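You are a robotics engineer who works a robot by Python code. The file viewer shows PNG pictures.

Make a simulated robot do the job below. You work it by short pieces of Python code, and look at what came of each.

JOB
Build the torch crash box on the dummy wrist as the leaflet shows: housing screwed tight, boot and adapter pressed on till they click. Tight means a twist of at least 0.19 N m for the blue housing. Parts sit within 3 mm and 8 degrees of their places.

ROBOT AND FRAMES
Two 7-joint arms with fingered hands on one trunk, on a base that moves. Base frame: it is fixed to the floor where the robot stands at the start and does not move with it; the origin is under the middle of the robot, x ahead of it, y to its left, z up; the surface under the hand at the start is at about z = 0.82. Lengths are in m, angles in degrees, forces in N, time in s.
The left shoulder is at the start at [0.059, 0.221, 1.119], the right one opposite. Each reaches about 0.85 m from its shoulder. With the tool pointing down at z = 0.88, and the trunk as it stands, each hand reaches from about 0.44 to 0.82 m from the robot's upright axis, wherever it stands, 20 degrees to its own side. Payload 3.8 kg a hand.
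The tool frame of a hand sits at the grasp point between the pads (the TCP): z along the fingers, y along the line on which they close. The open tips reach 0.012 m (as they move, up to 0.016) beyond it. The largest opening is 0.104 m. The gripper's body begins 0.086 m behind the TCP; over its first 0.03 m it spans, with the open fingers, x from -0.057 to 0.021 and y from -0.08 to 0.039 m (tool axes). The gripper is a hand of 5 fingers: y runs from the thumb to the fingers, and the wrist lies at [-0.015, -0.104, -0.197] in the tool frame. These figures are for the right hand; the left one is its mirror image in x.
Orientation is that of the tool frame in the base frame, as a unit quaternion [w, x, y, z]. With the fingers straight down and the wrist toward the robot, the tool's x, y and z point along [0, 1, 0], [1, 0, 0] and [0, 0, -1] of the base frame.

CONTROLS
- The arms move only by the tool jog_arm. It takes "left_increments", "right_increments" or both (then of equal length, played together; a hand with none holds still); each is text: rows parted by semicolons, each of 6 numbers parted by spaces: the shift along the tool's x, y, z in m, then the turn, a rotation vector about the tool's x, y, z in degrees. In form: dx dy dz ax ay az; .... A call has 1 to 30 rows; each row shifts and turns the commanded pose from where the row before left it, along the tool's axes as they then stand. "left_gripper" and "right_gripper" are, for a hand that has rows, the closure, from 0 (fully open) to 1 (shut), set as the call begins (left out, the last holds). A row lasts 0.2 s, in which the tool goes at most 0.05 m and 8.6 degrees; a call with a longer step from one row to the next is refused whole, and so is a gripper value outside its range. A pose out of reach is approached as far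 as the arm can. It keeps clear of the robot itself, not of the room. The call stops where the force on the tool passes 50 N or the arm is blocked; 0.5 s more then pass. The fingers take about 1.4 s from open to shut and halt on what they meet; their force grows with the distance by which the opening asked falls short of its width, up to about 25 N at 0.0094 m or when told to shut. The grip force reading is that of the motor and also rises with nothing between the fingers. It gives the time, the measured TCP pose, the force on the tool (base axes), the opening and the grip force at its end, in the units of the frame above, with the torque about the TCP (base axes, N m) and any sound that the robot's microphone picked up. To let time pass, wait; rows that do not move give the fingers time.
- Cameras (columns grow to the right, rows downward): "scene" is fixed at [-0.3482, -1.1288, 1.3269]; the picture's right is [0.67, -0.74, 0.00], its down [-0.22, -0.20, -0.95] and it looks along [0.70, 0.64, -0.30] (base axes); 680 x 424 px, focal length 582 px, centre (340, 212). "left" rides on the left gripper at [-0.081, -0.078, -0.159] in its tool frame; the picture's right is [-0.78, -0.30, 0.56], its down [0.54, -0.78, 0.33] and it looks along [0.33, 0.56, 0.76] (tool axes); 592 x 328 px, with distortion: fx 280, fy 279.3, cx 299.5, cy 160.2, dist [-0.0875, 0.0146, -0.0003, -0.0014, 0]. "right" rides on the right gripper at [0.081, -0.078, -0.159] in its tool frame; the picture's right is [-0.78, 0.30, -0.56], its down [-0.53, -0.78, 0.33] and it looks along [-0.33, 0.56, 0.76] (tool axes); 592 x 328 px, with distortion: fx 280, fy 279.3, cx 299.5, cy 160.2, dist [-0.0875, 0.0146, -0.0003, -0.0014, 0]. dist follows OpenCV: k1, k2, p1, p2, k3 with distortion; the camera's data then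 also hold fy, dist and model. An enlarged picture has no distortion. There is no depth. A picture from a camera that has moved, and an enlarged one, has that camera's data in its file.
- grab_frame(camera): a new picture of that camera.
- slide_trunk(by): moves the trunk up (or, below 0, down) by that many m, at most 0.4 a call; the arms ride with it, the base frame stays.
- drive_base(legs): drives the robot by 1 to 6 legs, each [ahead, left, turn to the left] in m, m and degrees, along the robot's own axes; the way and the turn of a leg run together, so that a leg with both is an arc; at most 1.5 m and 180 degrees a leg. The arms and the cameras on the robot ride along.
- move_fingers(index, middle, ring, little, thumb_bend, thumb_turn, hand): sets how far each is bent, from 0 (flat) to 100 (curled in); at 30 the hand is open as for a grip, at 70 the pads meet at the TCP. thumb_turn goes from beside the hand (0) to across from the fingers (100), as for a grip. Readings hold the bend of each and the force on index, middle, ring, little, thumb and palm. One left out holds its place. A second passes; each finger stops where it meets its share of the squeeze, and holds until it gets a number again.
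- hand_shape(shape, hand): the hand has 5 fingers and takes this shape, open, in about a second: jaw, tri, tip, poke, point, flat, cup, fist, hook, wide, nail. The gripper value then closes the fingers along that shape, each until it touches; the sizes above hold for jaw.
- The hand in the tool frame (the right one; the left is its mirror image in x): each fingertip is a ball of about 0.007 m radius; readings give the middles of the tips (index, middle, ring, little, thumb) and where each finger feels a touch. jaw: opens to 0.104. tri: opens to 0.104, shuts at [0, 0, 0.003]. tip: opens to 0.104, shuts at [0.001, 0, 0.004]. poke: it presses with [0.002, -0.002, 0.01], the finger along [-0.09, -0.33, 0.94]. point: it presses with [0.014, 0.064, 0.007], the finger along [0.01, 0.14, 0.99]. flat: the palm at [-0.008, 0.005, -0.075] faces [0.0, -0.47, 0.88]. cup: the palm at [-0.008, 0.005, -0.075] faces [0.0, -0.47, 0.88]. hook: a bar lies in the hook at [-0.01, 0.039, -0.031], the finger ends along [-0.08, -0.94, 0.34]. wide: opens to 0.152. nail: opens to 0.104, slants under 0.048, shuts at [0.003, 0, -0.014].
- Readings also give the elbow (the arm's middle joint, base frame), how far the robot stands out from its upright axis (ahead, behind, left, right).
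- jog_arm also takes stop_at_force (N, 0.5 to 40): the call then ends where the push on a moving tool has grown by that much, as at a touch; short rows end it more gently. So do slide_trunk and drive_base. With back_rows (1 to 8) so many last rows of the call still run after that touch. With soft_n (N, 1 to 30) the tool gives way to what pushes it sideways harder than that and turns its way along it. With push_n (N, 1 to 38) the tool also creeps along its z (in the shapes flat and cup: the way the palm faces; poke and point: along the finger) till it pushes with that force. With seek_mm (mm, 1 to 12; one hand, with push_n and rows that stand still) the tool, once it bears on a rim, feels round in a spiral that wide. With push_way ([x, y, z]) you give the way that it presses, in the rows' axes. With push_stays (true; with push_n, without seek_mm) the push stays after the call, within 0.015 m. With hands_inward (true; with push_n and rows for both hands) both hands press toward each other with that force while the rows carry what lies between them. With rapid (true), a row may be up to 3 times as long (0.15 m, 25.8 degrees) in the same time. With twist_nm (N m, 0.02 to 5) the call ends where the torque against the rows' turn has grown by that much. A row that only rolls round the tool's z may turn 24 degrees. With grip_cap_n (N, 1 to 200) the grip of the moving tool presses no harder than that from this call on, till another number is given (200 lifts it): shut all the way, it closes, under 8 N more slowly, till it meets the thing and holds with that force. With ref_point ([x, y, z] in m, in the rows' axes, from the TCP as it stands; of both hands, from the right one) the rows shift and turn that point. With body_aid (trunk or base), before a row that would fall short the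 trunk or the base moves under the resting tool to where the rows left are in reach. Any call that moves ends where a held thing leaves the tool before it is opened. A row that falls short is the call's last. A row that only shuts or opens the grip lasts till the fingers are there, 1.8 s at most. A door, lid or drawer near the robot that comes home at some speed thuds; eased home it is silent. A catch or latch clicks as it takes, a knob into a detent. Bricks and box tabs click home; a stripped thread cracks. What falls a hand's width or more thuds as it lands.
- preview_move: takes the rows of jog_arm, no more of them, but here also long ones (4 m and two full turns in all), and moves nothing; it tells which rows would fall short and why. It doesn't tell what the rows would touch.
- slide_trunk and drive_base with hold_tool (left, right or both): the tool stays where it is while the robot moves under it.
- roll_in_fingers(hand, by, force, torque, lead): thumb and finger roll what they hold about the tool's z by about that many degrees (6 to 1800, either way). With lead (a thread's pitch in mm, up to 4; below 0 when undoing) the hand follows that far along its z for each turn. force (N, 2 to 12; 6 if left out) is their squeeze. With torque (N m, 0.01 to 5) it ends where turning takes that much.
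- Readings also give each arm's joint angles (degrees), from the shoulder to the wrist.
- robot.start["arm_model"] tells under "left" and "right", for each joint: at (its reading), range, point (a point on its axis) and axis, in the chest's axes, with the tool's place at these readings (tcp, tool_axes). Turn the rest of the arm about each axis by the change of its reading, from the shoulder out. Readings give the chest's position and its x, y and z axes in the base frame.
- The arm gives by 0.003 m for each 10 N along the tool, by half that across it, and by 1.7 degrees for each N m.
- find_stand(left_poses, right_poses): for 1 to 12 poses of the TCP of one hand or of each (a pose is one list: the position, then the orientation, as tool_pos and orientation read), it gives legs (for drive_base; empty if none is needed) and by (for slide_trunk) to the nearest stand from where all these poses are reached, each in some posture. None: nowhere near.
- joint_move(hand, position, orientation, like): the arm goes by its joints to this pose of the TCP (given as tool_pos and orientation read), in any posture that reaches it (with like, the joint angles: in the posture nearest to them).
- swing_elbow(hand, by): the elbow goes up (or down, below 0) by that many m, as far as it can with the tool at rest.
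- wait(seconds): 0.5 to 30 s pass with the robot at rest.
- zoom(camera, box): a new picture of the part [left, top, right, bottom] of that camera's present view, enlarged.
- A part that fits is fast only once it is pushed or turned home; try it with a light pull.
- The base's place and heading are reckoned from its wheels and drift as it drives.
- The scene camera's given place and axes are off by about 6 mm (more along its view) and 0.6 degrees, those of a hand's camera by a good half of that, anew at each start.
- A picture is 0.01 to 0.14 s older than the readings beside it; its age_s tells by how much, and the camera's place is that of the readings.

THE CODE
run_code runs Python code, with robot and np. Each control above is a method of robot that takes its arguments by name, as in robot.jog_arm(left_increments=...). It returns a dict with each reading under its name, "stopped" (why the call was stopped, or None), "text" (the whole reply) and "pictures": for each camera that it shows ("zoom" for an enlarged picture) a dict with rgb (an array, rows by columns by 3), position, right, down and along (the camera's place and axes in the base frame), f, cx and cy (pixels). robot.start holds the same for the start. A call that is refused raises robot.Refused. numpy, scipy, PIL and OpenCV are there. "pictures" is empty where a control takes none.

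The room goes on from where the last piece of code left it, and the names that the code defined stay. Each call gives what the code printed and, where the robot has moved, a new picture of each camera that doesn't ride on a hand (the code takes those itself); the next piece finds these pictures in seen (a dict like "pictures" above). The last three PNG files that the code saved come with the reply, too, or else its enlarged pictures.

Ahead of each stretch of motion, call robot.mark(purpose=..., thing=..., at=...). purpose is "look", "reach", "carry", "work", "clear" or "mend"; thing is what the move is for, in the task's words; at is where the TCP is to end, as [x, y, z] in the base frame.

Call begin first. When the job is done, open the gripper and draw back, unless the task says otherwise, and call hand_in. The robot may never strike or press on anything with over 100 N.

Request:
begin()

```text
The code runs in /workdir/runs/start0.
clock: 0.0
left_tool_pos: [0.4297, -0.0343, 1.082]
left_orientation: [0.0, 0.707, 0.707, 0.0]
left_force: [-0.4, -1.3, -0.1]
left_torque: [-0.02, 0.0, 0.0]
left_grip_width: 0.1033
left_gripper_force: 0.0
left_shape: jaw
left_bend: [30.0, 30.0, 30.0, 30.0, 30.0, 97.0]
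left_finger forces: [0.0, 0.0, 0.1, 0.0, 0.0, 0.1]
left_fingertips: [[-0.0058, 0.058, 0.0026], [0.0112, 0.0599, 0.0046], [0.028, 0.0598, -0.0007], [0.0429, 0.0576, -0.0186], [-0.0005, -0.0584, 0.0023]]
left_joint angles: [100.7, 16.0, -63.1, 113.0, 61.2, -115.2, 82.2]
left_elbow: [0.3479, 0.2736, 1.1363]
right_tool_pos: [0.4052, -0.4466, 1.0787]
right_orientation: [0.001, 0.707, 0.708, 0.0]
right_force: [-1.0, 0.0, 0.6]
right_torque: [0.03, 0.02, 0.0]
right_grip_width: 0.1037
right_gripper_force: 0.2
right_shape: jaw
right_bend: [30.0, 30.0, 30.0, 30.0, 30.0, 97.0]
right_finger forces: [0.0, 0.0, 0.0, 0.0, 0.0, 0.0]
right_fingertips: [[0.0069, 0.0577, 0.0031], [-0.0111, 0.0591, 0.0047], [-0.0283, 0.0586, 0.0001], [-0.043, 0.0575, -0.0191], [-0.0001, -0.0589, 0.0026]]
right_joint angles: [26.0, 60.5, 34.8, 117.1, 69.2, -111.2, 9.1]
right_elbow: [0.1182, -0.4836, 1.0001]
trunk travel left (down, up): [-0.2, 0.256]
robot x, y, heading: [0.0013, -0.0017, -0.1]
stands out: [0.506, 0.316, 0.342, 0.551]
chest position: [0.0195, 0.0005, 1.1264]
chest axes: [[0.9851, 0.0, -0.1721], [0.0, 1.0, 0.0001], [0.1721, -0.0001, 0.9851]]
at 0 s; pictures: scene
```

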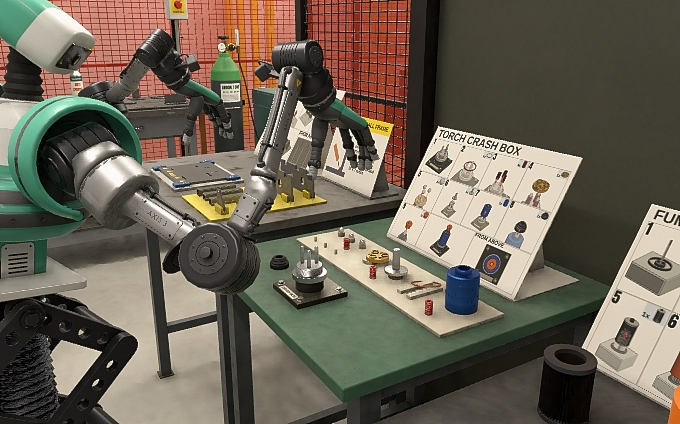

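```python
from PIL import Image
import numpy as np
def save(p,name,scale=1):
    im=Image.fromarray(p['rgb'] if isinstance(p,dict) else p)
    if scale!=1: im=im.resize((int(im.width*scale),int(im.height*scale)),Image.LANCZOS)
    im.save(name)
def zoom(cam,box,name=None):
    r=robot.zoom(camera=cam,box=box); p=r['pictures']['zoom']
    if name: save(p,name)
    return p
z1=zoom('scene',[380,115,600,310],'z1.png')
z2=zoom('scene',[260,215,400,315],'z2.png')
z3=zoom('scene',[370,235,510,335],'z3.png')
print(z1['rgb'].shape,{k:v for k,v in z1.items() if k!='rgb'})
print(robot.start.keys())
print(robot.start['arm_model'])
```

```text
(424, 680, 3) {'position': array([-0.3482, -1.1288,  1.3269]), 'right': array([ 0.6747, -0.7381,  0.    ]), 'down': array([-0.2239, -0.2046, -0.9529]), 'along': array([ 0.7034,  0.6429, -0.3033]), 'f': 1266.5, 'cx': 13.8, 'cy': 210.9, 'age_s': 0.091}
dict_keys(['stopped', 'text', 'clock', 'left_tool_pos', 'left_orientation', 'left_force', 'left_torque', 'left_grip_width', 'left_gripper_force', 'left_shape', 'left_bend', 'left_finger forces', 'left_fingertips', 'left_joint angles', 'left_elbow', 'right_tool_pos', 'right_orientation', 'right_force', 'right_torque', 'right_grip_width', 'right_gripper_force', 'right_shape', 'right_bend', 'right_finger forces', 'right_fingertips', 'right_joint angles', 'right_elbow', 'trunk travel left (down, up)', 'robot x, y, heading', 'stands out', 'chest position', 'chest axes', 'pictures', 'arm_model'])
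{'left': {'at': [100.75, 15.98, -63.13, 113.02, 61.24, -115.17, 82.15], 'range': [[-66.0, 170.0], [-23.0, 147.0], [-147.0, 147.0], [2.0, 144.0], [-164.0, 164.0], [-115.0, 115.0], [-172.0, 172.0]], 'point': [[0.0397, 0.1522, 0.0002], [0.0397, 0.2212, 0.0002], [0.1224, 0.2453, 0.0159], [0.3201, 0.2762, 0.0671], [0.324, 0.1797, 0.1176], [0.2739, -0.0203, 0.2025], [0.314, -0.0203, 0.1649]], 'axis': [[0.0, -1.0, 0.0001], [-0.1867, 0.0001, 0.9824], [-0.9445, -0.2753, -0.1795], [0.2888, -0.4346, -0.8531], [0.225, 0.8969, -0.3808], [-0.6769, -0.1372, -0.7232], [-0.73, -0.0008, 0.6834]], 'slides': [False, False, False, False, False, False, False], 'tcp': [0.4106, -0.0352, 0.0262], 'tool_axes': [[-0.0011, 1.0, 0.0001], [0.9851, 0.001, 0.1717], [0.1717, 0.0003, -0.9851]]}, 'right': {'at': [26.02, 60.49, 34.77, 117.14, 69.2, -111.25, 9.08], 'range': [[-66.0, 170.0], [-23.0, 147.0], [-147.0, 147.0], [2.0, 144.0], [-164.0, 164.0], [-115.0, 115.0], [-172.0, 172.0]], 'point': [[0.0397, -0.152, 0.0002], [0.0397, -0.221, 0.0002], [0.0586, -0.2972, -0.0385], [0.1182, -0.4834, -0.1051], [0.1692, -0.4947, -0.0094], [0.2504, -0.4619, 0.1957], [0.2906, -0.4619, 0.1581]], 'axis': [[0.0, -1.0, 0.0001], [-0.8985, 0.0, -0.439], [0.2162, -0.8703, -0.4425], [-0.8262, -0.4046, 0.3919], [0.3643, 0.147, 0.9196], [0.1083, -0.9875, 0.1149], [0.7301, 0.0005, -0.6833]], 'slides': [False, False, False, False, False, False, False], 'tcp': [0.3872, -0.4468, 0.0194], 'tool_axes': [[-0.0004, 1.0, 0.0003], [0.9851, 0.0004, 0.1719], [0.1719, 0.0003, -0.9851]]}}
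at 0 s; pictures: z1.png, z2.png, z3.png
```

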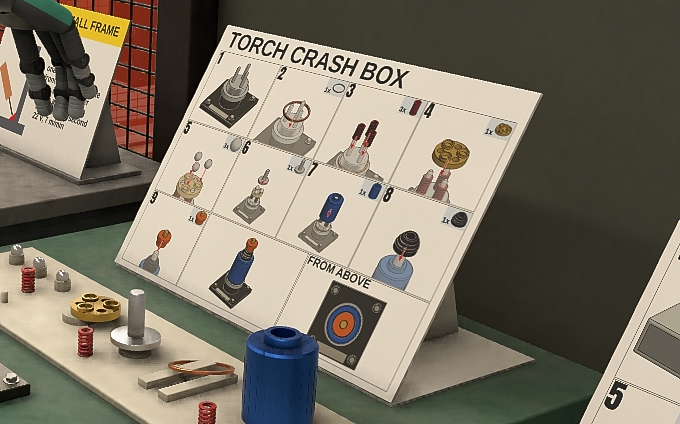

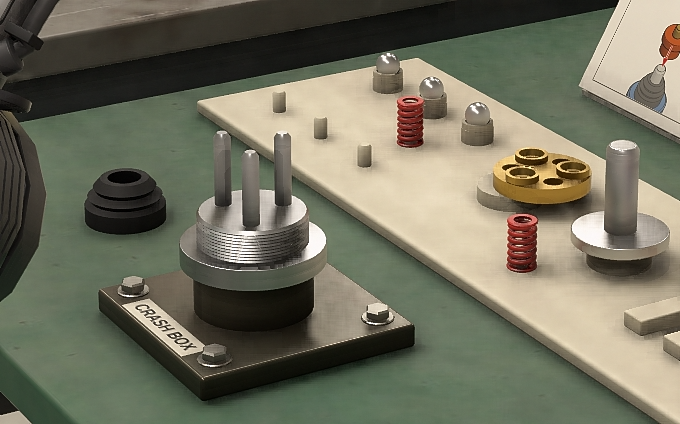

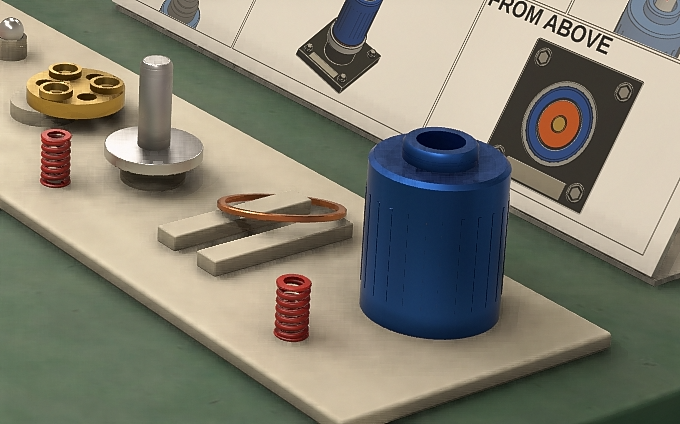

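```python
a=zoom('scene',[420,135,510,195],'z1.png')
b=zoom('scene',[480,145,580,215],'z2.png')
c=zoom('scene',[395,172,500,240],'z3.png')
```

```text
at 0 s; pictures: z1.png, z2.png, z3.png
```

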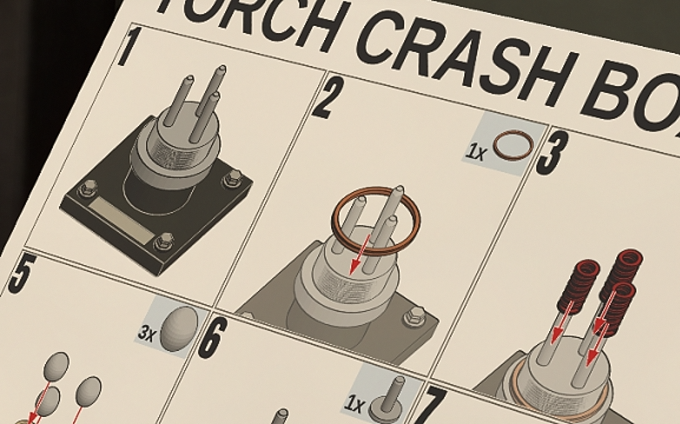

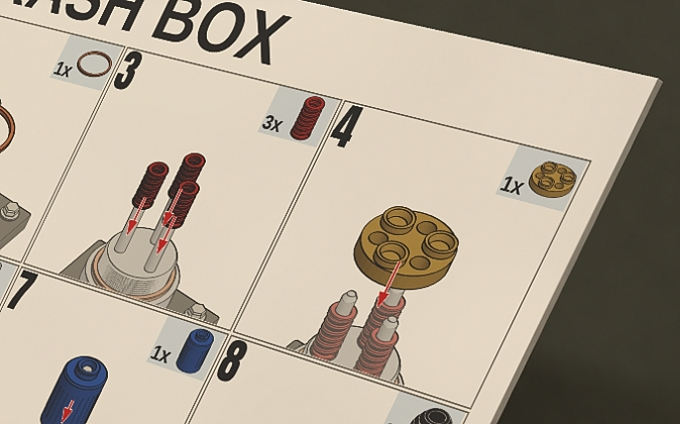

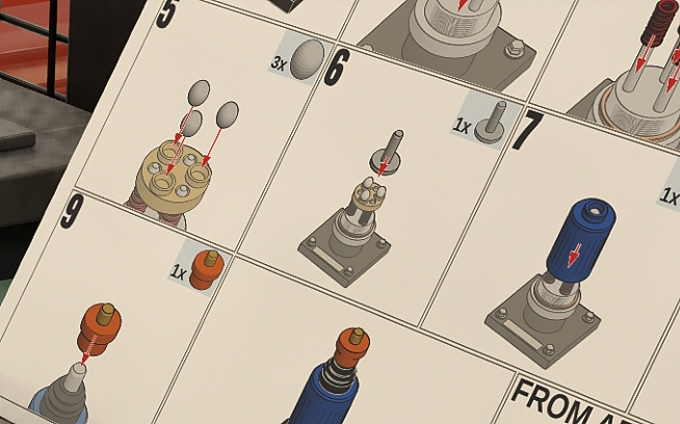

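```python
a=zoom('scene',[455,195,555,265],'z1.png')
b=zoom('scene',[385,205,485,275],'z2.png')
r=robot.grab_frame(camera='right')['pictures']['right']
l=robot.grab_frame(camera='left')['pictures']['left']
save(np.vstack([r['rgb'],l['rgb']]),'z3.png',1.6)
print({k:v for k,v in r.items() if k!='rgb'})
print({k:v for k,v in l.items() if k!='rgb'})
```

```text
{'position': array([ 0.3261, -0.3663,  1.2368]), 'right': array([ 0.2961, -0.7764,  0.5564]), 'down': array([-0.7767, -0.5347, -0.3328]), 'along': array([ 0.5559, -0.3336, -0.7614]), 'f': 280.0, 'cx': 299.5, 'cy': 160.2, 'fy': 279.3, 'dist': array([-0.0875,  0.0146, -0.0003, -0.0014,  0.    ]), 'model': 'radial', 'age_s': 0.014}
{'position': array([ 0.3505, -0.1173,  1.2398]), 'right': array([-0.2971, -0.7751, -0.5578]), 'down': array([-0.777 ,  0.5357, -0.3306]), 'along': array([ 0.555 ,  0.3352, -0.7613]), 'f': 280.0, 'cx': 299.5, 'cy': 160.2, 'fy': 279.3, 'dist': array([-0.0875,  0.0146, -0.0003, -0.0014,  0.    ]), 'model': 'radial', 'age_s': 0.034}
at 0 s; pictures: z1.png, z2.png, z3.png
```

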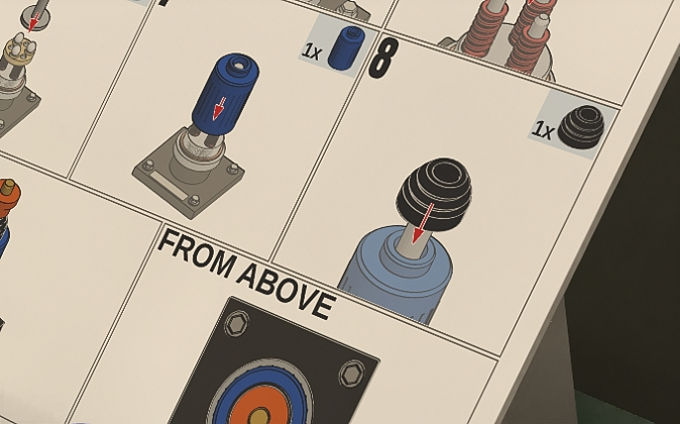

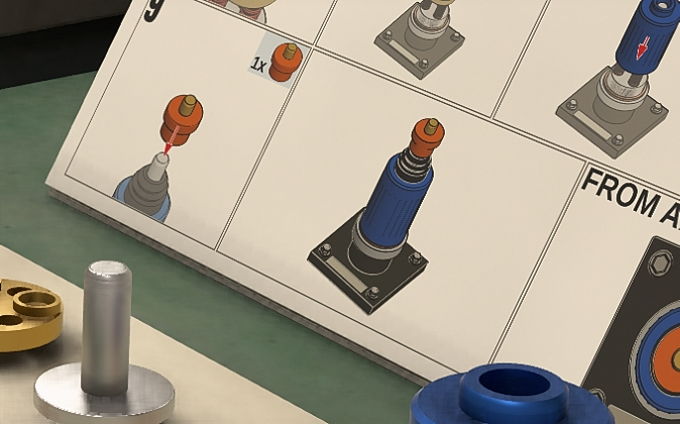

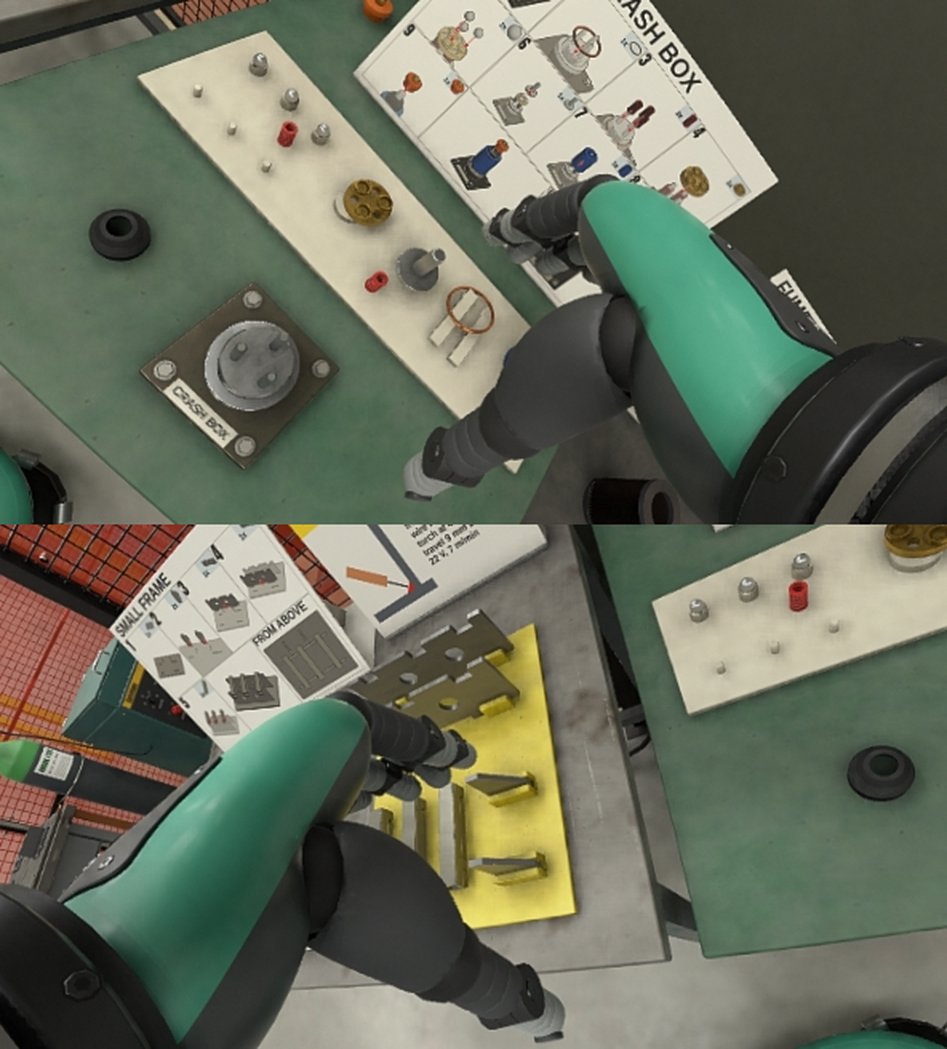

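```python
import cv2, pickle
from scipy.spatial.transform import Rotation as Rot
def ray(p,u,v):
    if 'dist' in p and p.get('dist') is not None:
        K=np.array([[p['f'],0,p['cx']],[0,p.get('fy',p['f']),p['cy']],[0,0,1.]])
        x,y=cv2.undistortPoints(np.array([[[u,v]]],float),K,np.array(p['dist'],float))[0,0]
    else:
        x=(u-p['cx'])/p['f']; y=(v-p['cy'])/p.get('fy',p['f'])
    d=x*np.array(p['right'])+y*np.array(p['down'])+np.array(p['along'])
    return np.array(p['position'],float),d/np.linalg.norm(d)
def proj(p,X):
    X=np.atleast_2d(np.array(X,float))-p['position']
    c=np.stack([X@p['right'],X@p['down'],X@p['along']],1)
    x=c[:,0]/c[:,2]; y=c[:,1]/c[:,2]
    if 'dist' in p and p.get('dist') is not None:
        k1,k2,p1,p2,k3=p['dist']; r2=x*x+y*y; k=1+k1*r2+k2*r2**2+k3*r2**3
        x,y=x*k+2*p1*x*y+p2*(r2+2*x*x), y*k+p1*(r2+2*y*y)+2*p2*x*y
    o=np.stack([p['f']*x+p['cx'],p.get('fy',p['f'])*y+p['cy']],1)
    return o[0] if len(o)==1 else o
def tri(*obs):
    A=np.zeros((3,3));b=np.zeros(3);rs=[]
    for p,u,v in obs:
        o,d=ray(p,u,v); M=np.eye(3)-np.outer(d,d); A+=M;b+=M@o;rs.append((o,d))
    X=np.linalg.solve(A,b)
    return X,[float(np.linalg.norm(np.cross(X-o,d))) for o,d in rs]
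def onz(p,u,v,z):
    o,d=ray(p,u,v); return o+d*(z-o[2])/d[2]
np.set_printoptions(precision=4,suppress=True,linewidth=160)
S0=robot.grab_frame(camera='scene')['pictures']['scene']; R0=r; L0=l
Ra=zoom('right',[75,160,225,300],'z1.png')
Rb=zoom('right',[80,0,260,125],'z2.png')
Rc=zoom('right',[195,100,335,240],'z3.png')
for p in (Ra,Rb,Rc): print(p['rgb'].shape,{k:v for k,v in p.items() if k!='rgb'})
```

```text
(328, 592, 3) {'position': array([ 0.3261, -0.3663,  1.2368]), 'right': array([ 0.2961, -0.7764,  0.5564]), 'down': array([-0.7767, -0.5347, -0.3328]), 'along': array([ 0.5559, -0.3336, -0.7614]), 'f': 606.7, 'cx': 639.0, 'cy': 0.3, 'age_s': 0.014}
(328, 592, 3) {'position': array([ 0.3261, -0.3663,  1.2368]), 'right': array([ 0.2961, -0.7764,  0.5564]), 'down': array([-0.7767, -0.5347, -0.3328]), 'along': array([ 0.5559, -0.3336, -0.7614]), 'f': 664.3, 'cx': 624.2, 'cy': 412.1, 'age_s': 0.014}
(328, 592, 3) {'position': array([ 0.3261, -0.3663,  1.2368]), 'right': array([ 0.2961, -0.7764,  0.5564]), 'down': array([-0.7767, -0.5347, -0.3328]), 'along': array([ 0.5559, -0.3336, -0.7614]), 'f': 643.6, 'cx': 376.9, 'cy': 140.7, 'age_s': 0.014}
at 0 s; pictures: z1.png, z2.png, z3.png
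```

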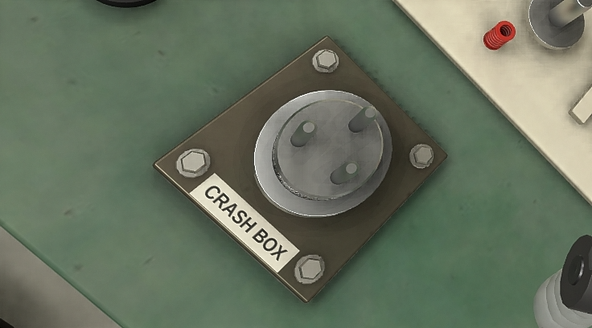

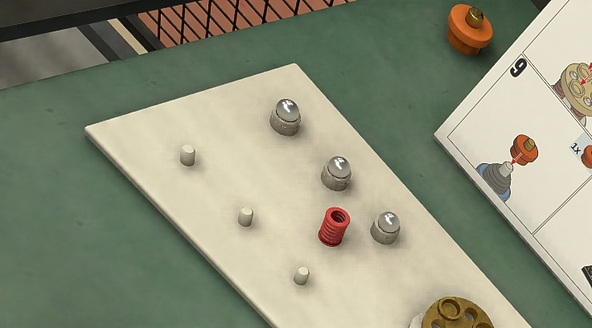

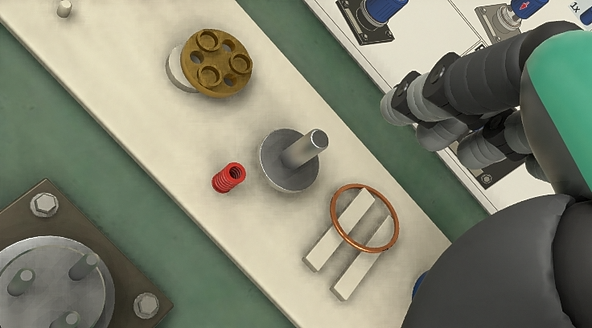

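```python
Sa,Sb=z2,z3
def T(name,*o):
    X,e=tri(*o); print(name,X,np.round(np.array(e)*1000,1)); return X
import itertools
for s in [(222,132),(282,132),(250,151)]:
    for q in [(309,127),(370,111),(352,168)]:
        T(f'pin{s}{q}',(Sa,*s),(Ra,*q))
T('bolt near',(Sa,214,349),(Ra,311,269))
T('bolt L',(Sa,133,282),(Ra,193,163))
T('bolt R',(Sa,377,308),(Ra,423,156))
T('plate corner near',(Sa,204,377),(Ra,308,301))
T('plate corner L',(Sa,99,290),(Ra,153,164))
T('plate corner R',(Sa,414,324),(Ra,447,156))
T('tray corner',(Sa,197,101),(Rb,85,128))
T('ball1',(Sa,388,63),(Rb,286,109))
T('ball2',(Sa,431,88),(Rb,338,166))
T('ball3',(Sa,477,113),(Rb,388,221))
T('spring1 top',(Sa,410,100),(Rb,339,216))
T('spring2 top',(Sa,522,218),(Rc,236,171))
T('plunger top',(Sa,623,145),(Rc,319,138))
T('brass',(Sa,542,170),(Rc,217,62))
T('ring',(Sb,281,207),(Rc,365,218))
```

```text
pin(222, 132)(309, 127) [ 0.3851 -0.3684  0.9235] [6.7 6.7]
pin(222, 132)(370, 111) [ 0.3914 -0.3793  0.9292] [19.5 19.5]
pin(222, 132)(352, 168) [ 0.3713 -0.3898  0.9345] [11.6 11.6]
pin(282, 132)(309, 127) [ 0.3964 -0.3771  0.9197] [6.7 6.7]
pin(282, 132)(370, 111) [ 0.4038 -0.3877  0.9237] [6.4 6.4]
pin(282, 132)(352, 168) [ 0.3824 -0.3985  0.9303] [1.3 1.3]
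pin(250, 151)(309, 127) [ 0.3917 -0.372   0.9121] [1.3 1.3]
pin(250, 151)(370, 111) [ 0.3986 -0.3832  0.9172] [14.6 14.6]
pin(250, 151)(352, 168) [ 0.3774 -0.3941  0.9234] [6.6 6.6]
bolt near [ 0.3376 -0.4106  0.8452] [6.9 6.9]
bolt L [ 0.3609 -0.3324  0.845 ] [7.3 7.3]
bolt R [ 0.4152 -0.4351  0.8468] [5.7 5.7]
plate corner near [ 0.3239 -0.4184  0.8391] [6.9 6.9]
plate corner L [ 0.3537 -0.3169  0.8383] [7.8 7.8]
plate corner R [ 0.4235 -0.4499  0.8406] [5.4 5.4]
tray corner [ 0.5587 -0.1678  0.8413] [7.9 7.9]
ball1 [ 0.6416 -0.2349  0.8594] [5.2 5.2]
ball2 [ 0.6294 -0.2781  0.8582] [5.2 5.2]
ball3 [ 0.617  -0.3217  0.8578] [4.7 4.7]
spring1 top [ 0.5897 -0.2989  0.8673] [5.9 5.9]
spring2 top [ 0.5099 -0.4413  0.864 ] [5.1 5.1]
plunger top [ 0.5441 -0.4727  0.8996] [3.6 3.6]
brass [ 0.5779 -0.3974  0.8562] [3.9 3.9]
ring [ 0.5424 -0.5479  0.8469] [3.4 3.4]
at 0 s; pictures: none, as the robot has not moved
```

```python
def zat(cam,base,X,w,name=None):
    u,v=proj(base,X); H,W=base['rgb'].shape[:2]; h=w*H/W
    l=min(max(u-w/2,0),W-w); t=min(max(v-h/2,0),H-h)
    return zoom(cam,[float(l),float(t),float(l+w),float(t+h)],name)
Sfix=zoom('scene',[255,240,368,311],None); save(Sfix,'z1.png',1.7)
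Smid=zoom('scene',[335,228,448,299],None); save(Smid,'z2.png',1.7)
Shou=zoom('scene',[385,255,498,326],None); save(Shou,'z3.png',1.7)
print(Sfix['f'],Smid['f'])
```

```text
3478.4 3478.4
at 0 s; pictures: z1.png, z2.png, z3.png
```

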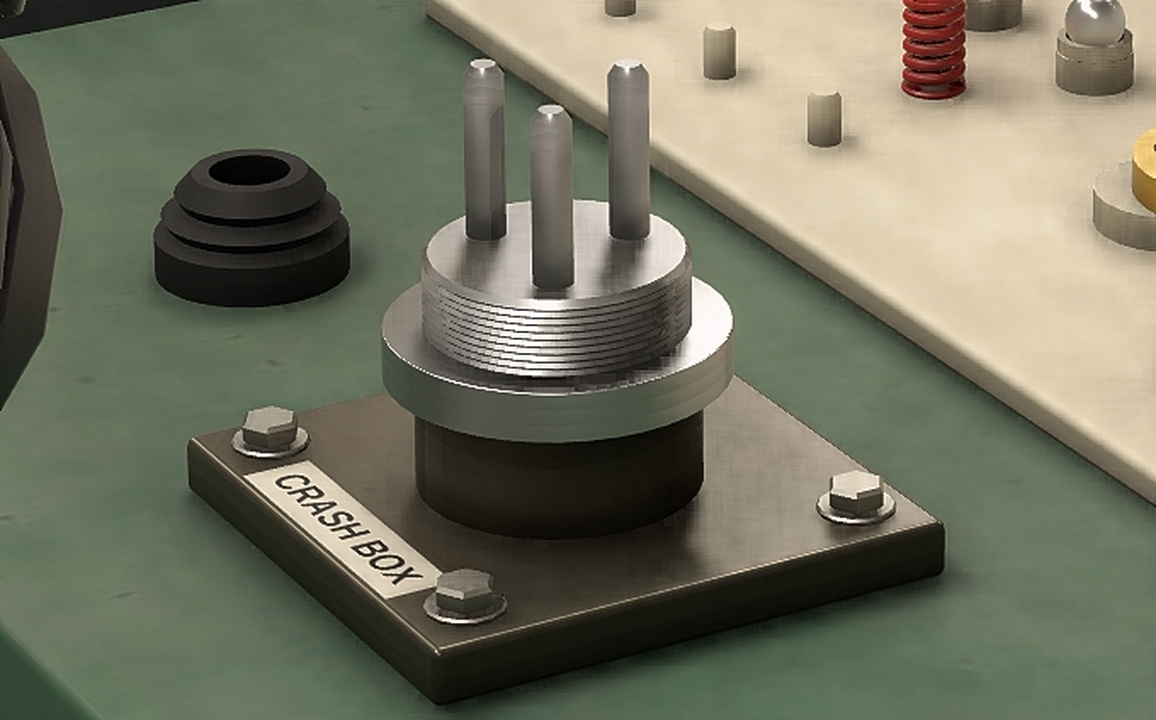

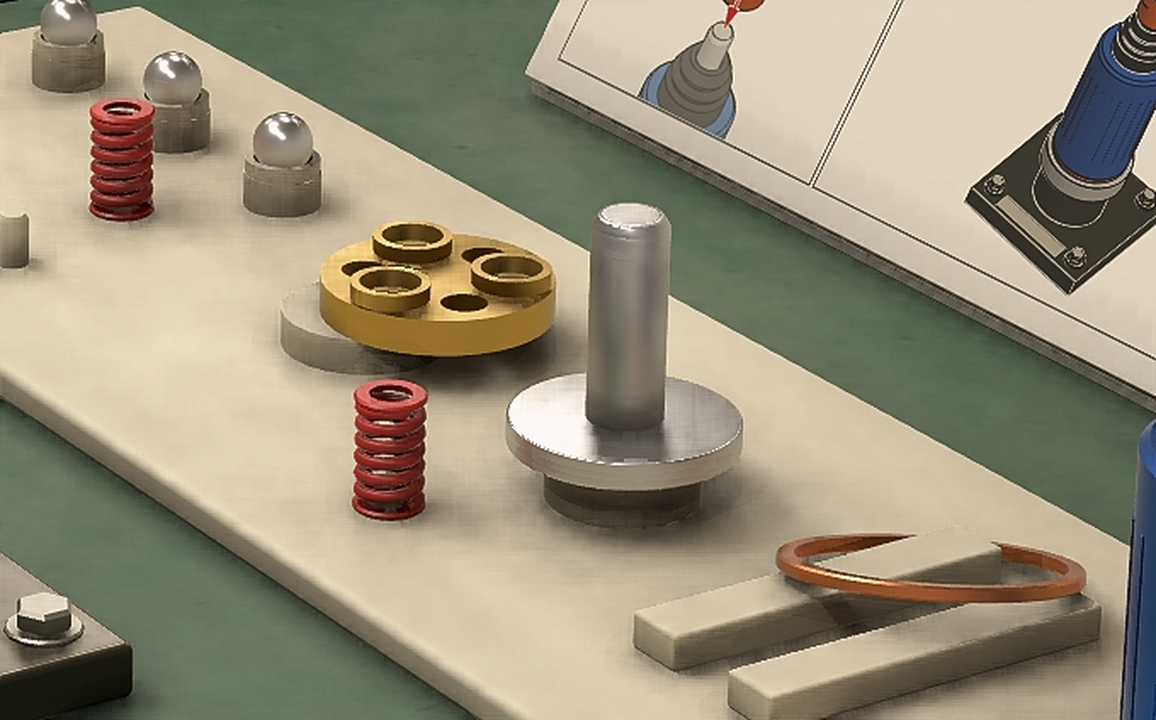

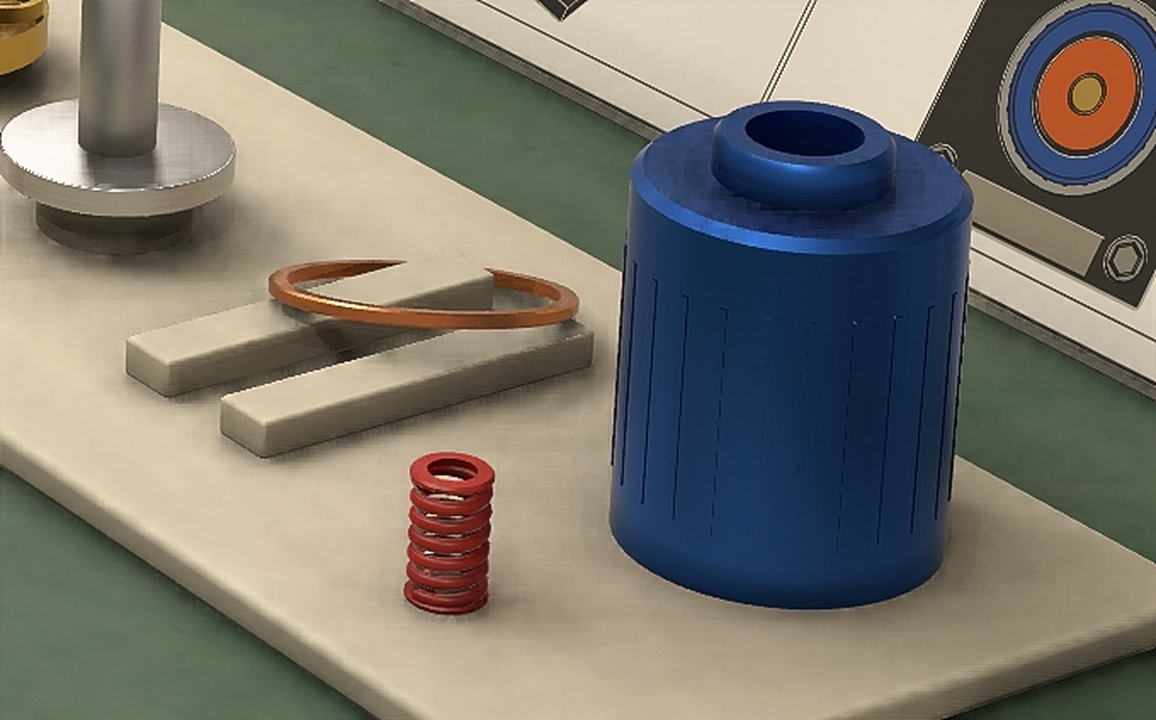

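```python
Rring=zoom('right',[245,168,345,232],None); save(Rring,'z1.png',2)
Rbr=zoom('right',[195,100,295,190],None); save(Rbr,'z2.png',2)
Rfix=zoom('right',[85,172,225,298],None); save(Rfix,'z3.png',2)
print(Rring['f'],Rbr['f'],Rfix['f'])
```

```text
1417.7 1004.7 673.6
at 0 s; pictures: z1.png, z2.png, z3.png
```

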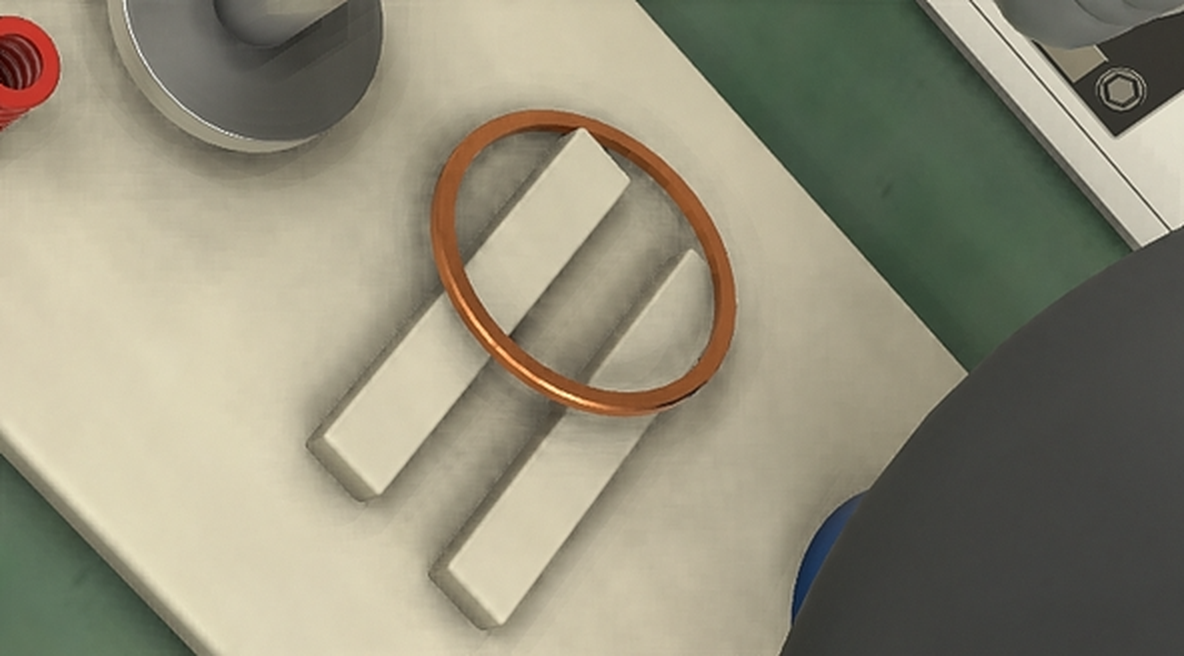

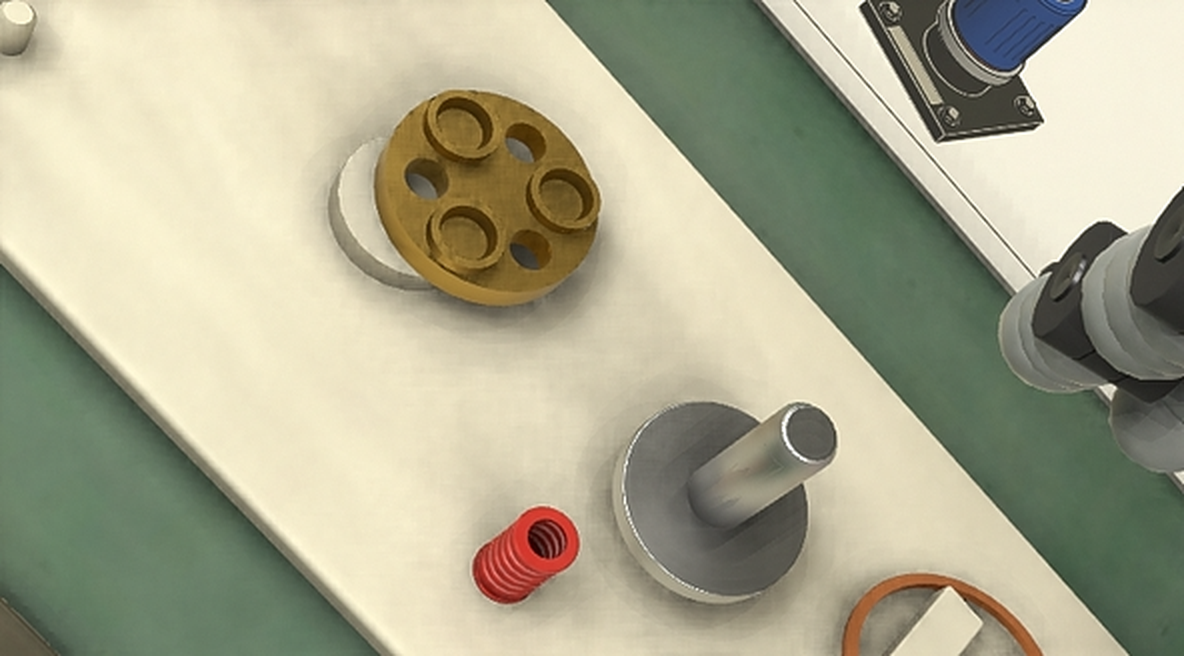

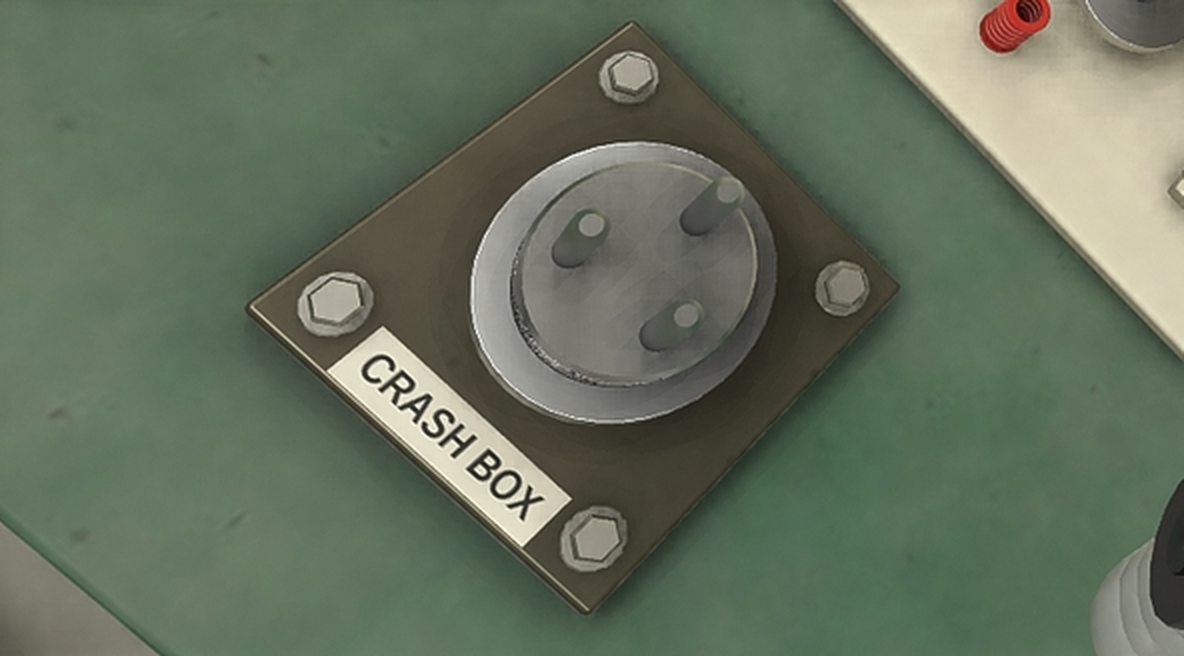

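```python
Lt=zoom('left',[400,0,592,125],None); save(Lt,'z1.png',2)
Rt=zoom('right',[80,12,215,115],None); save(Rt,'z2.png',2)
St=zoom('scene',[292,212,405,283],None); save(St,'z3.png',2)
print(Lt['f'],Rt['f'],St['f'])
```

```text
632.8 803.1 3478.4
at 0 s; pictures: z1.png, z2.png, z3.png
```

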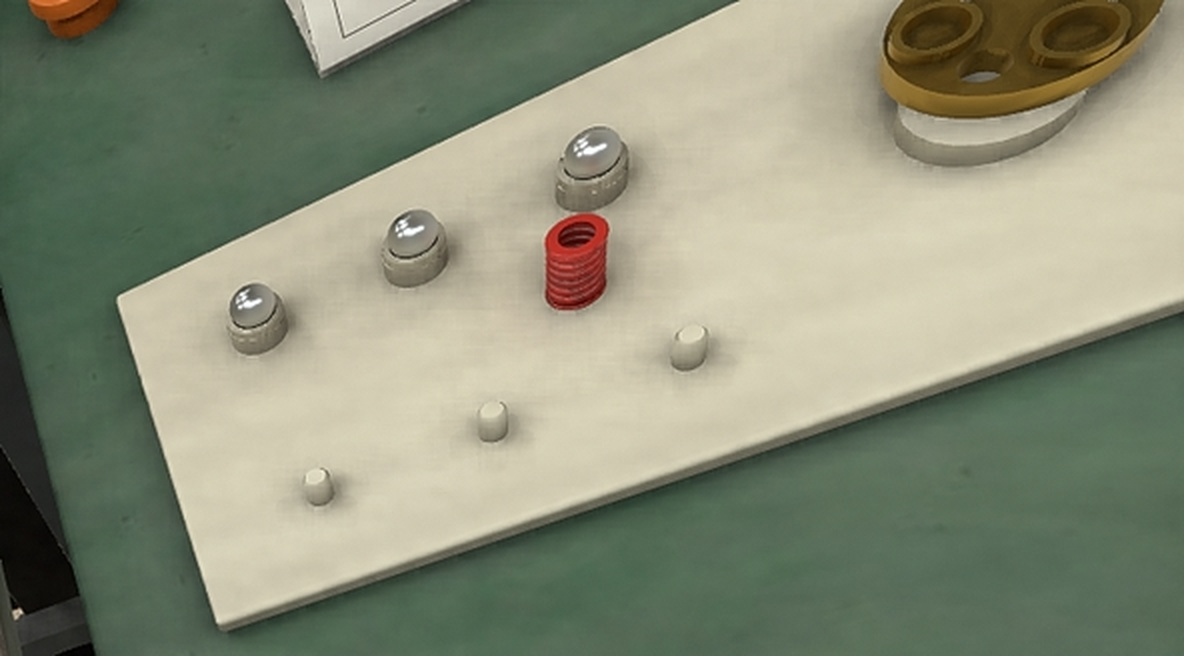

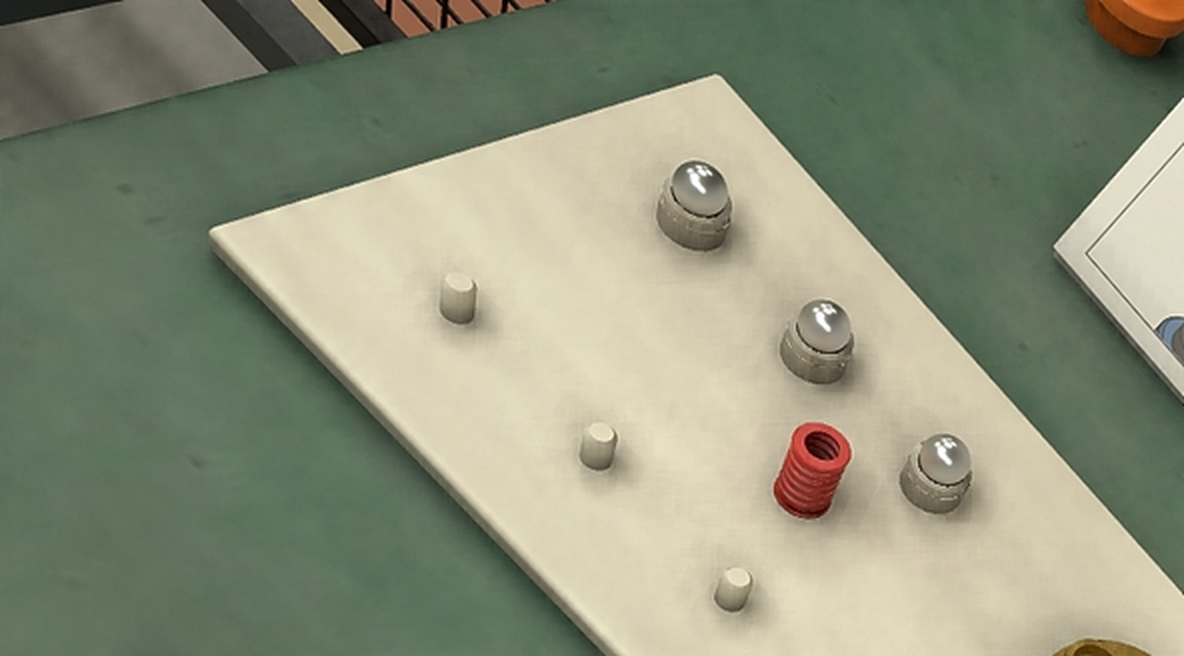

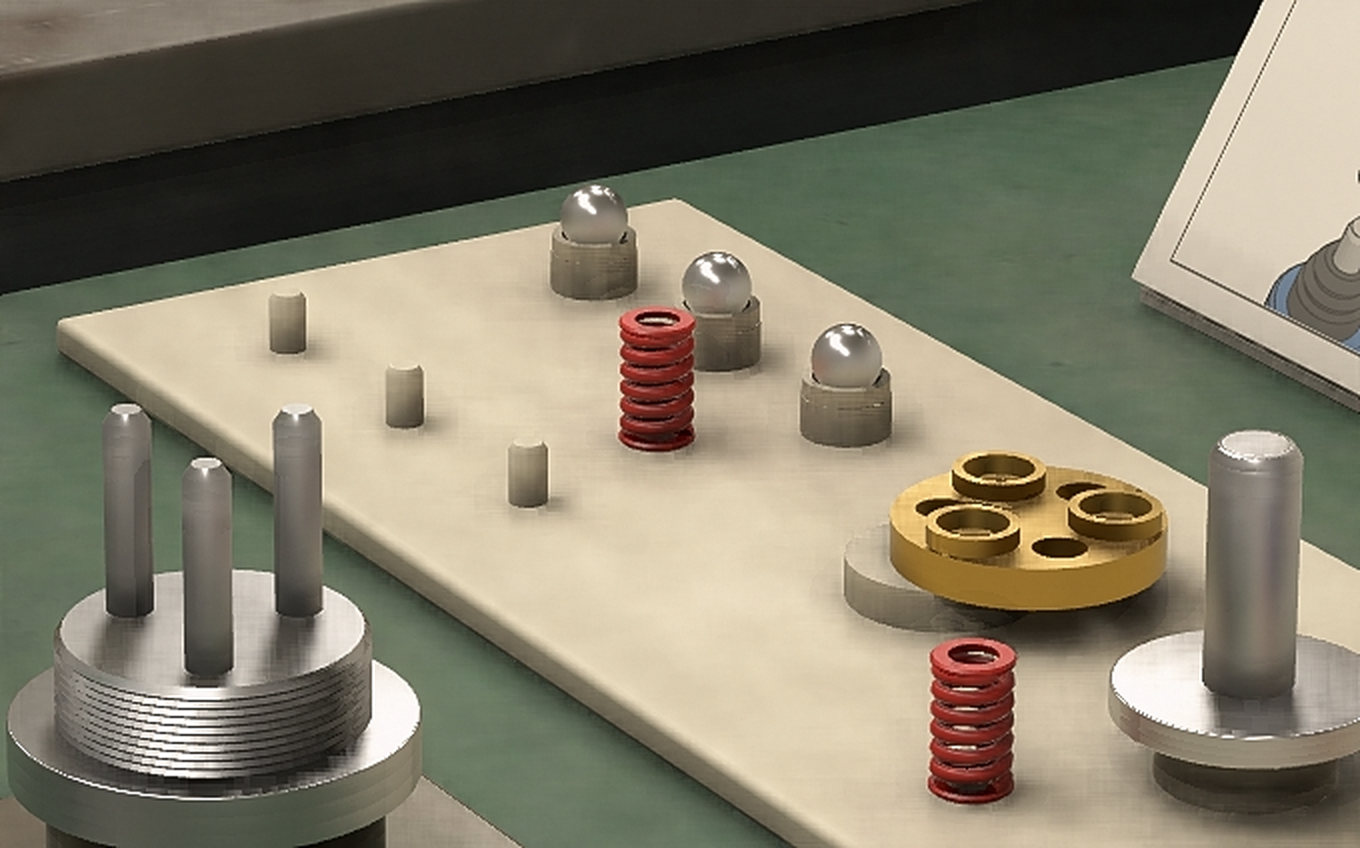

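```python
from scipy.optimize import least_squares
OBS=[]
def ob(p,cam,s,**kw):
    for k,(u,v) in kw.items(): OBS.append((p,cam,k,u/s,v/s))
ob(Lt,'left',2,ball1=(253,303),ball2=(413,233),ball3=(593,152),peg1=(317,475),peg2=(493,410),peg3=(692,333),sp1=(577,233),trayA=(220,623),trayB=(118,299))
ob(Rt,'right',2,ball1=(699,187),ball2=(824,325),ball3=(945,459),peg1=(460,283),peg2=(601,433),peg3=(736,578),sp1=(822,445),trayA=(211,233),trayB=(719,75),leaf=(1055,248))
ob(St,'scene',2,ball1=(594,217),ball2=(716,286),ball3=(847,358),peg1=(287,292),peg2=(404,365),peg3=(528,440),sp1=(657,317),trayA=(59,321),trayB=(677,199),leaf=(1132,277),pinA=(127,409),pinB=(297,409),pinC=(206,463),sp2=(973,652),plung=(1256,443),cupA=(999,465),cupB=(1114,505),cupC=(972,520))
ob(Rfix,'right',2,pinA=(592,224),pinB=(729,191),pinC=(686,315),boltL=(335,300),boltN=(596,537),boltR=(845,286),labA=(384,326),labB=(327,371),labC=(524,546),labD=(572,498))
ob(Sfix,'scene',1.7,boltL=(270,416),boltN=(465,580),boltR=(857,481),labA=(308,461),labB=(243,474),labC=(388,599))
ob(Rbr,'right',2,sp2=(549,539),plung=(809,433),cupA=(461,124),cupB=(565,197),cupC=(466,235))
ob(Rring,'right',2,barA=(323,436),barB=(376,495),barC=(446,569),barD=(501,625),barE=(630,180))
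ob(Smid,'scene',1.7,barA=(635,612),barB=(675,640),barC=(729,672),barD=(773,702),barE=(1001,545))
LEVEL=[['ball1','ball2','ball3'],['peg1','peg2','peg3'],['trayA','trayB'],['pinA','pinB','pinC'],['boltL','boltN','boltR'],['labA','labB','labC'],['sp1','sp2'],['barA','barB','barC','barD','barE']]
CAL={c:np.zeros(6) for c in ('scene','left','right')}
def corr(p,cam,c=None):
    c=CAL[cam] if c is None else c
    R=np.stack([p['right'],p['down'],p['along']],1)
    U,_,Vt=np.linalg.svd(R); R=U@Vt
    q=dict(p); q['position']=np.array(p['position'])+R@c[:3]
    R2=R@Rot.from_rotvec(c[3:]).as_matrix()
    q['right'],q['down'],q['along']=R2[:,0],R2[:,1],R2[:,2]
    return q
PRI={'scene':np.array([.004,.004,.008,.007,.007,.007]),'left':np.array([.0025,.0025,.004,.004,.004,.004]),'right':np.array([.0025,.0025,.004,.004,.004,.004])}
EXTRA=[]
def BA(verbose=True):
    global F
    names=sorted({o[2] for o in OBS}); names=[n for n in names if sum(o[2]==n for o in OBS)>=2]
    X0=[tri(*[(corr(o[0],o[1]),o[3],o[4]) for o in OBS if o[2]==n])[0] for n in names]
    cams=['scene','left','right']; idx={n:i for i,n in enumerate(names)}
    obs=[o for o in OBS if o[2] in idx]
    pics={}
    for o in obs: pics.setdefault(id(o[0]),(o[0],o[1],[]))[2].append(o)
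    def res(x,det=False):
        C={c:x[6*i:6*i+6] for i,c in enumerate(cams)}; X=x[18:].reshape(-1,3); r=[]; D=[]
        for p,cam,os_ in pics.values():
            q=corr(p,cam,C[cam]); P=X[[idx[o[2]] for o in os_]]
            uv=np.atleast_2d(proj(q,P)); e=uv-np.array([[o[3],o[4]] for o in os_])
            dist=np.linalg.norm(P-q['position'],axis=1)[:,None]
            em=e*dist/p['f']; sig=np.hypot(0.6*dist/p['f'],0.00015)
            r.append((em/sig).ravel())
            if det: D+=[(cam,o[2],np.round(em[i]*1000,2)) for i,o in enumerate(os_)]
        for c in cams: r.append(C[c]/PRI[c])
        for g in LEVEL:
            z=np.array([X[idx[n],2] for n in g if n in idx])
            if len(z)>1: r.append((z-z.mean())/0.0003)
        for fn in EXTRA: r.append(np.atleast_1d(fn(C,{n:X[i] for n,i in idx.items()})))
        return D if det else np.concatenate(r)
    x0=np.concatenate([CAL[c] for c in cams]+X0)
    s=least_squares(res,x0,loss='soft_l1',x_scale=0.001)
    for i,c in enumerate(cams): CAL[c]=s.x[6*i:6*i+6].copy()
    F={n:s.x[18+3*i:21+3*i] for n,i in idx.items()}
    cov=np.linalg.inv(s.jac.T@s.jac); sd=np.sqrt(np.diag(cov))
    if verbose:
        print('cost',s.cost,len(s.fun))
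        for i,c in enumerate(cams): print(c,CAL[c][:3]*1000,np.degrees(CAL[c][3:]),'sd',sd[6*i:6*i+3]*1000,np.degrees(sd[6*i+3:6*i+6]))
        for n,i in idx.items(): print(n,F[n],np.round(sd[18+3*i:21+3*i]*1000,1))
        print([d for d in res(s.x,True) if np.abs(d[2]).max()>0.5])
BA()
```

```text
cost 18.254105328152498 176
scene [ 2.826  -0.0126  4.3038] [-0.1368  0.4324  0.0805] sd [3.7884 3.282  8.1932] [0.1165 0.1637 0.1441]
left [0.491  1.9843 5.121 ] [-0.0183 -0.0994  0.0605] sd [2.2773 2.6886 4.065 ] [0.2004 0.2275 0.184 ]
right [ 1.5263 -0.2136 -6.9735] [-0.0726 -0.0487  0.0554] sd [2.4581 2.0936 3.7388] [0.1632 0.1559 0.1458]
ball1 [ 0.6591 -0.2307  0.8473] [4.5 2.6 4.9]
ball2 [ 0.6449 -0.2762  0.8472] [4.4 2.5 4.9]
ball3 [ 0.6309 -0.3219  0.8473] [4.3 2.5 4.8]
barA [ 0.4962 -0.522   0.8401] [3.5 2.9 4.7]
barB [ 0.492  -0.5344  0.8399] [3.4 3.  4.7]
barC [ 0.487  -0.5505  0.8401] [3.4 3.1 4.7]
barD [ 0.4833 -0.5634  0.8398] [3.4 3.1 4.7]
barE [ 0.5675 -0.5577  0.8405] [3.8 3.2 4.7]
boltL [ 0.3646 -0.3346  0.8427] [3.1 2.3 4.6]
boltN [ 0.3399 -0.4143  0.8427] [3.  2.4 4.6]
boltR [ 0.4194 -0.4393  0.8427] [3.2 2.6 4.6]
cupA [ 0.597  -0.3863  0.852 ] [4.  2.6 4.8]
cupB [ 0.5959 -0.4142  0.852 ] [4.  2.6 4.7]
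cupC [ 0.5724 -0.3998  0.8522] [3.9 2.6 4.7]
labA [ 0.364  -0.3462  0.8371] [3.1 2.3 4.7]
labB [ 0.3508 -0.342   0.8374] [3.1 2.3 4.7]
labC [ 0.3328 -0.4012  0.8371] [3.  2.4 4.6]
leaf [ 0.7422 -0.3063  0.8301] [5.1 2.7 5.1]
peg1 [ 0.5906 -0.2098  0.8443] [4.1 2.5 4.9]
peg2 [ 0.5765 -0.2551  0.8442] [4.  2.4 4.8]
peg3 [ 0.5624 -0.3005  0.8444] [3.9 2.4 4.8]
pinA [ 0.3889 -0.3714  0.919 ] [3.1 2.3 4.2]
pinB [ 0.4077 -0.3917  0.919 ] [3.1 2.4 4.2]
pinC [ 0.3806 -0.3976  0.919 ] [3.1 2.4 4.2]
plung [ 0.5512 -0.478   0.894 ] [3.7 2.8 4.4]
sp1 [ 0.6029 -0.2975  0.8575] [4.1 2.5 4.7]
sp2 [ 0.5158 -0.4462  0.8577] [3.6 2.6 4.6]
trayA [ 0.5716 -0.1633  0.8314] [4.1 2.7 5. ]
trayB [ 0.7124 -0.2068  0.8314] [5.  2.7 5.1]
[('left', 'ball1', array([-0.26,  0.52])), ('left', 'trayB', array([ 0.04, -1.31])), ('right', 'boltR', array([ 0.63, -0.15])), ('right', 'cupA', array([ 0.54, -0.14]))]
at 0 s; pictures: none, as the robot has not moved
```

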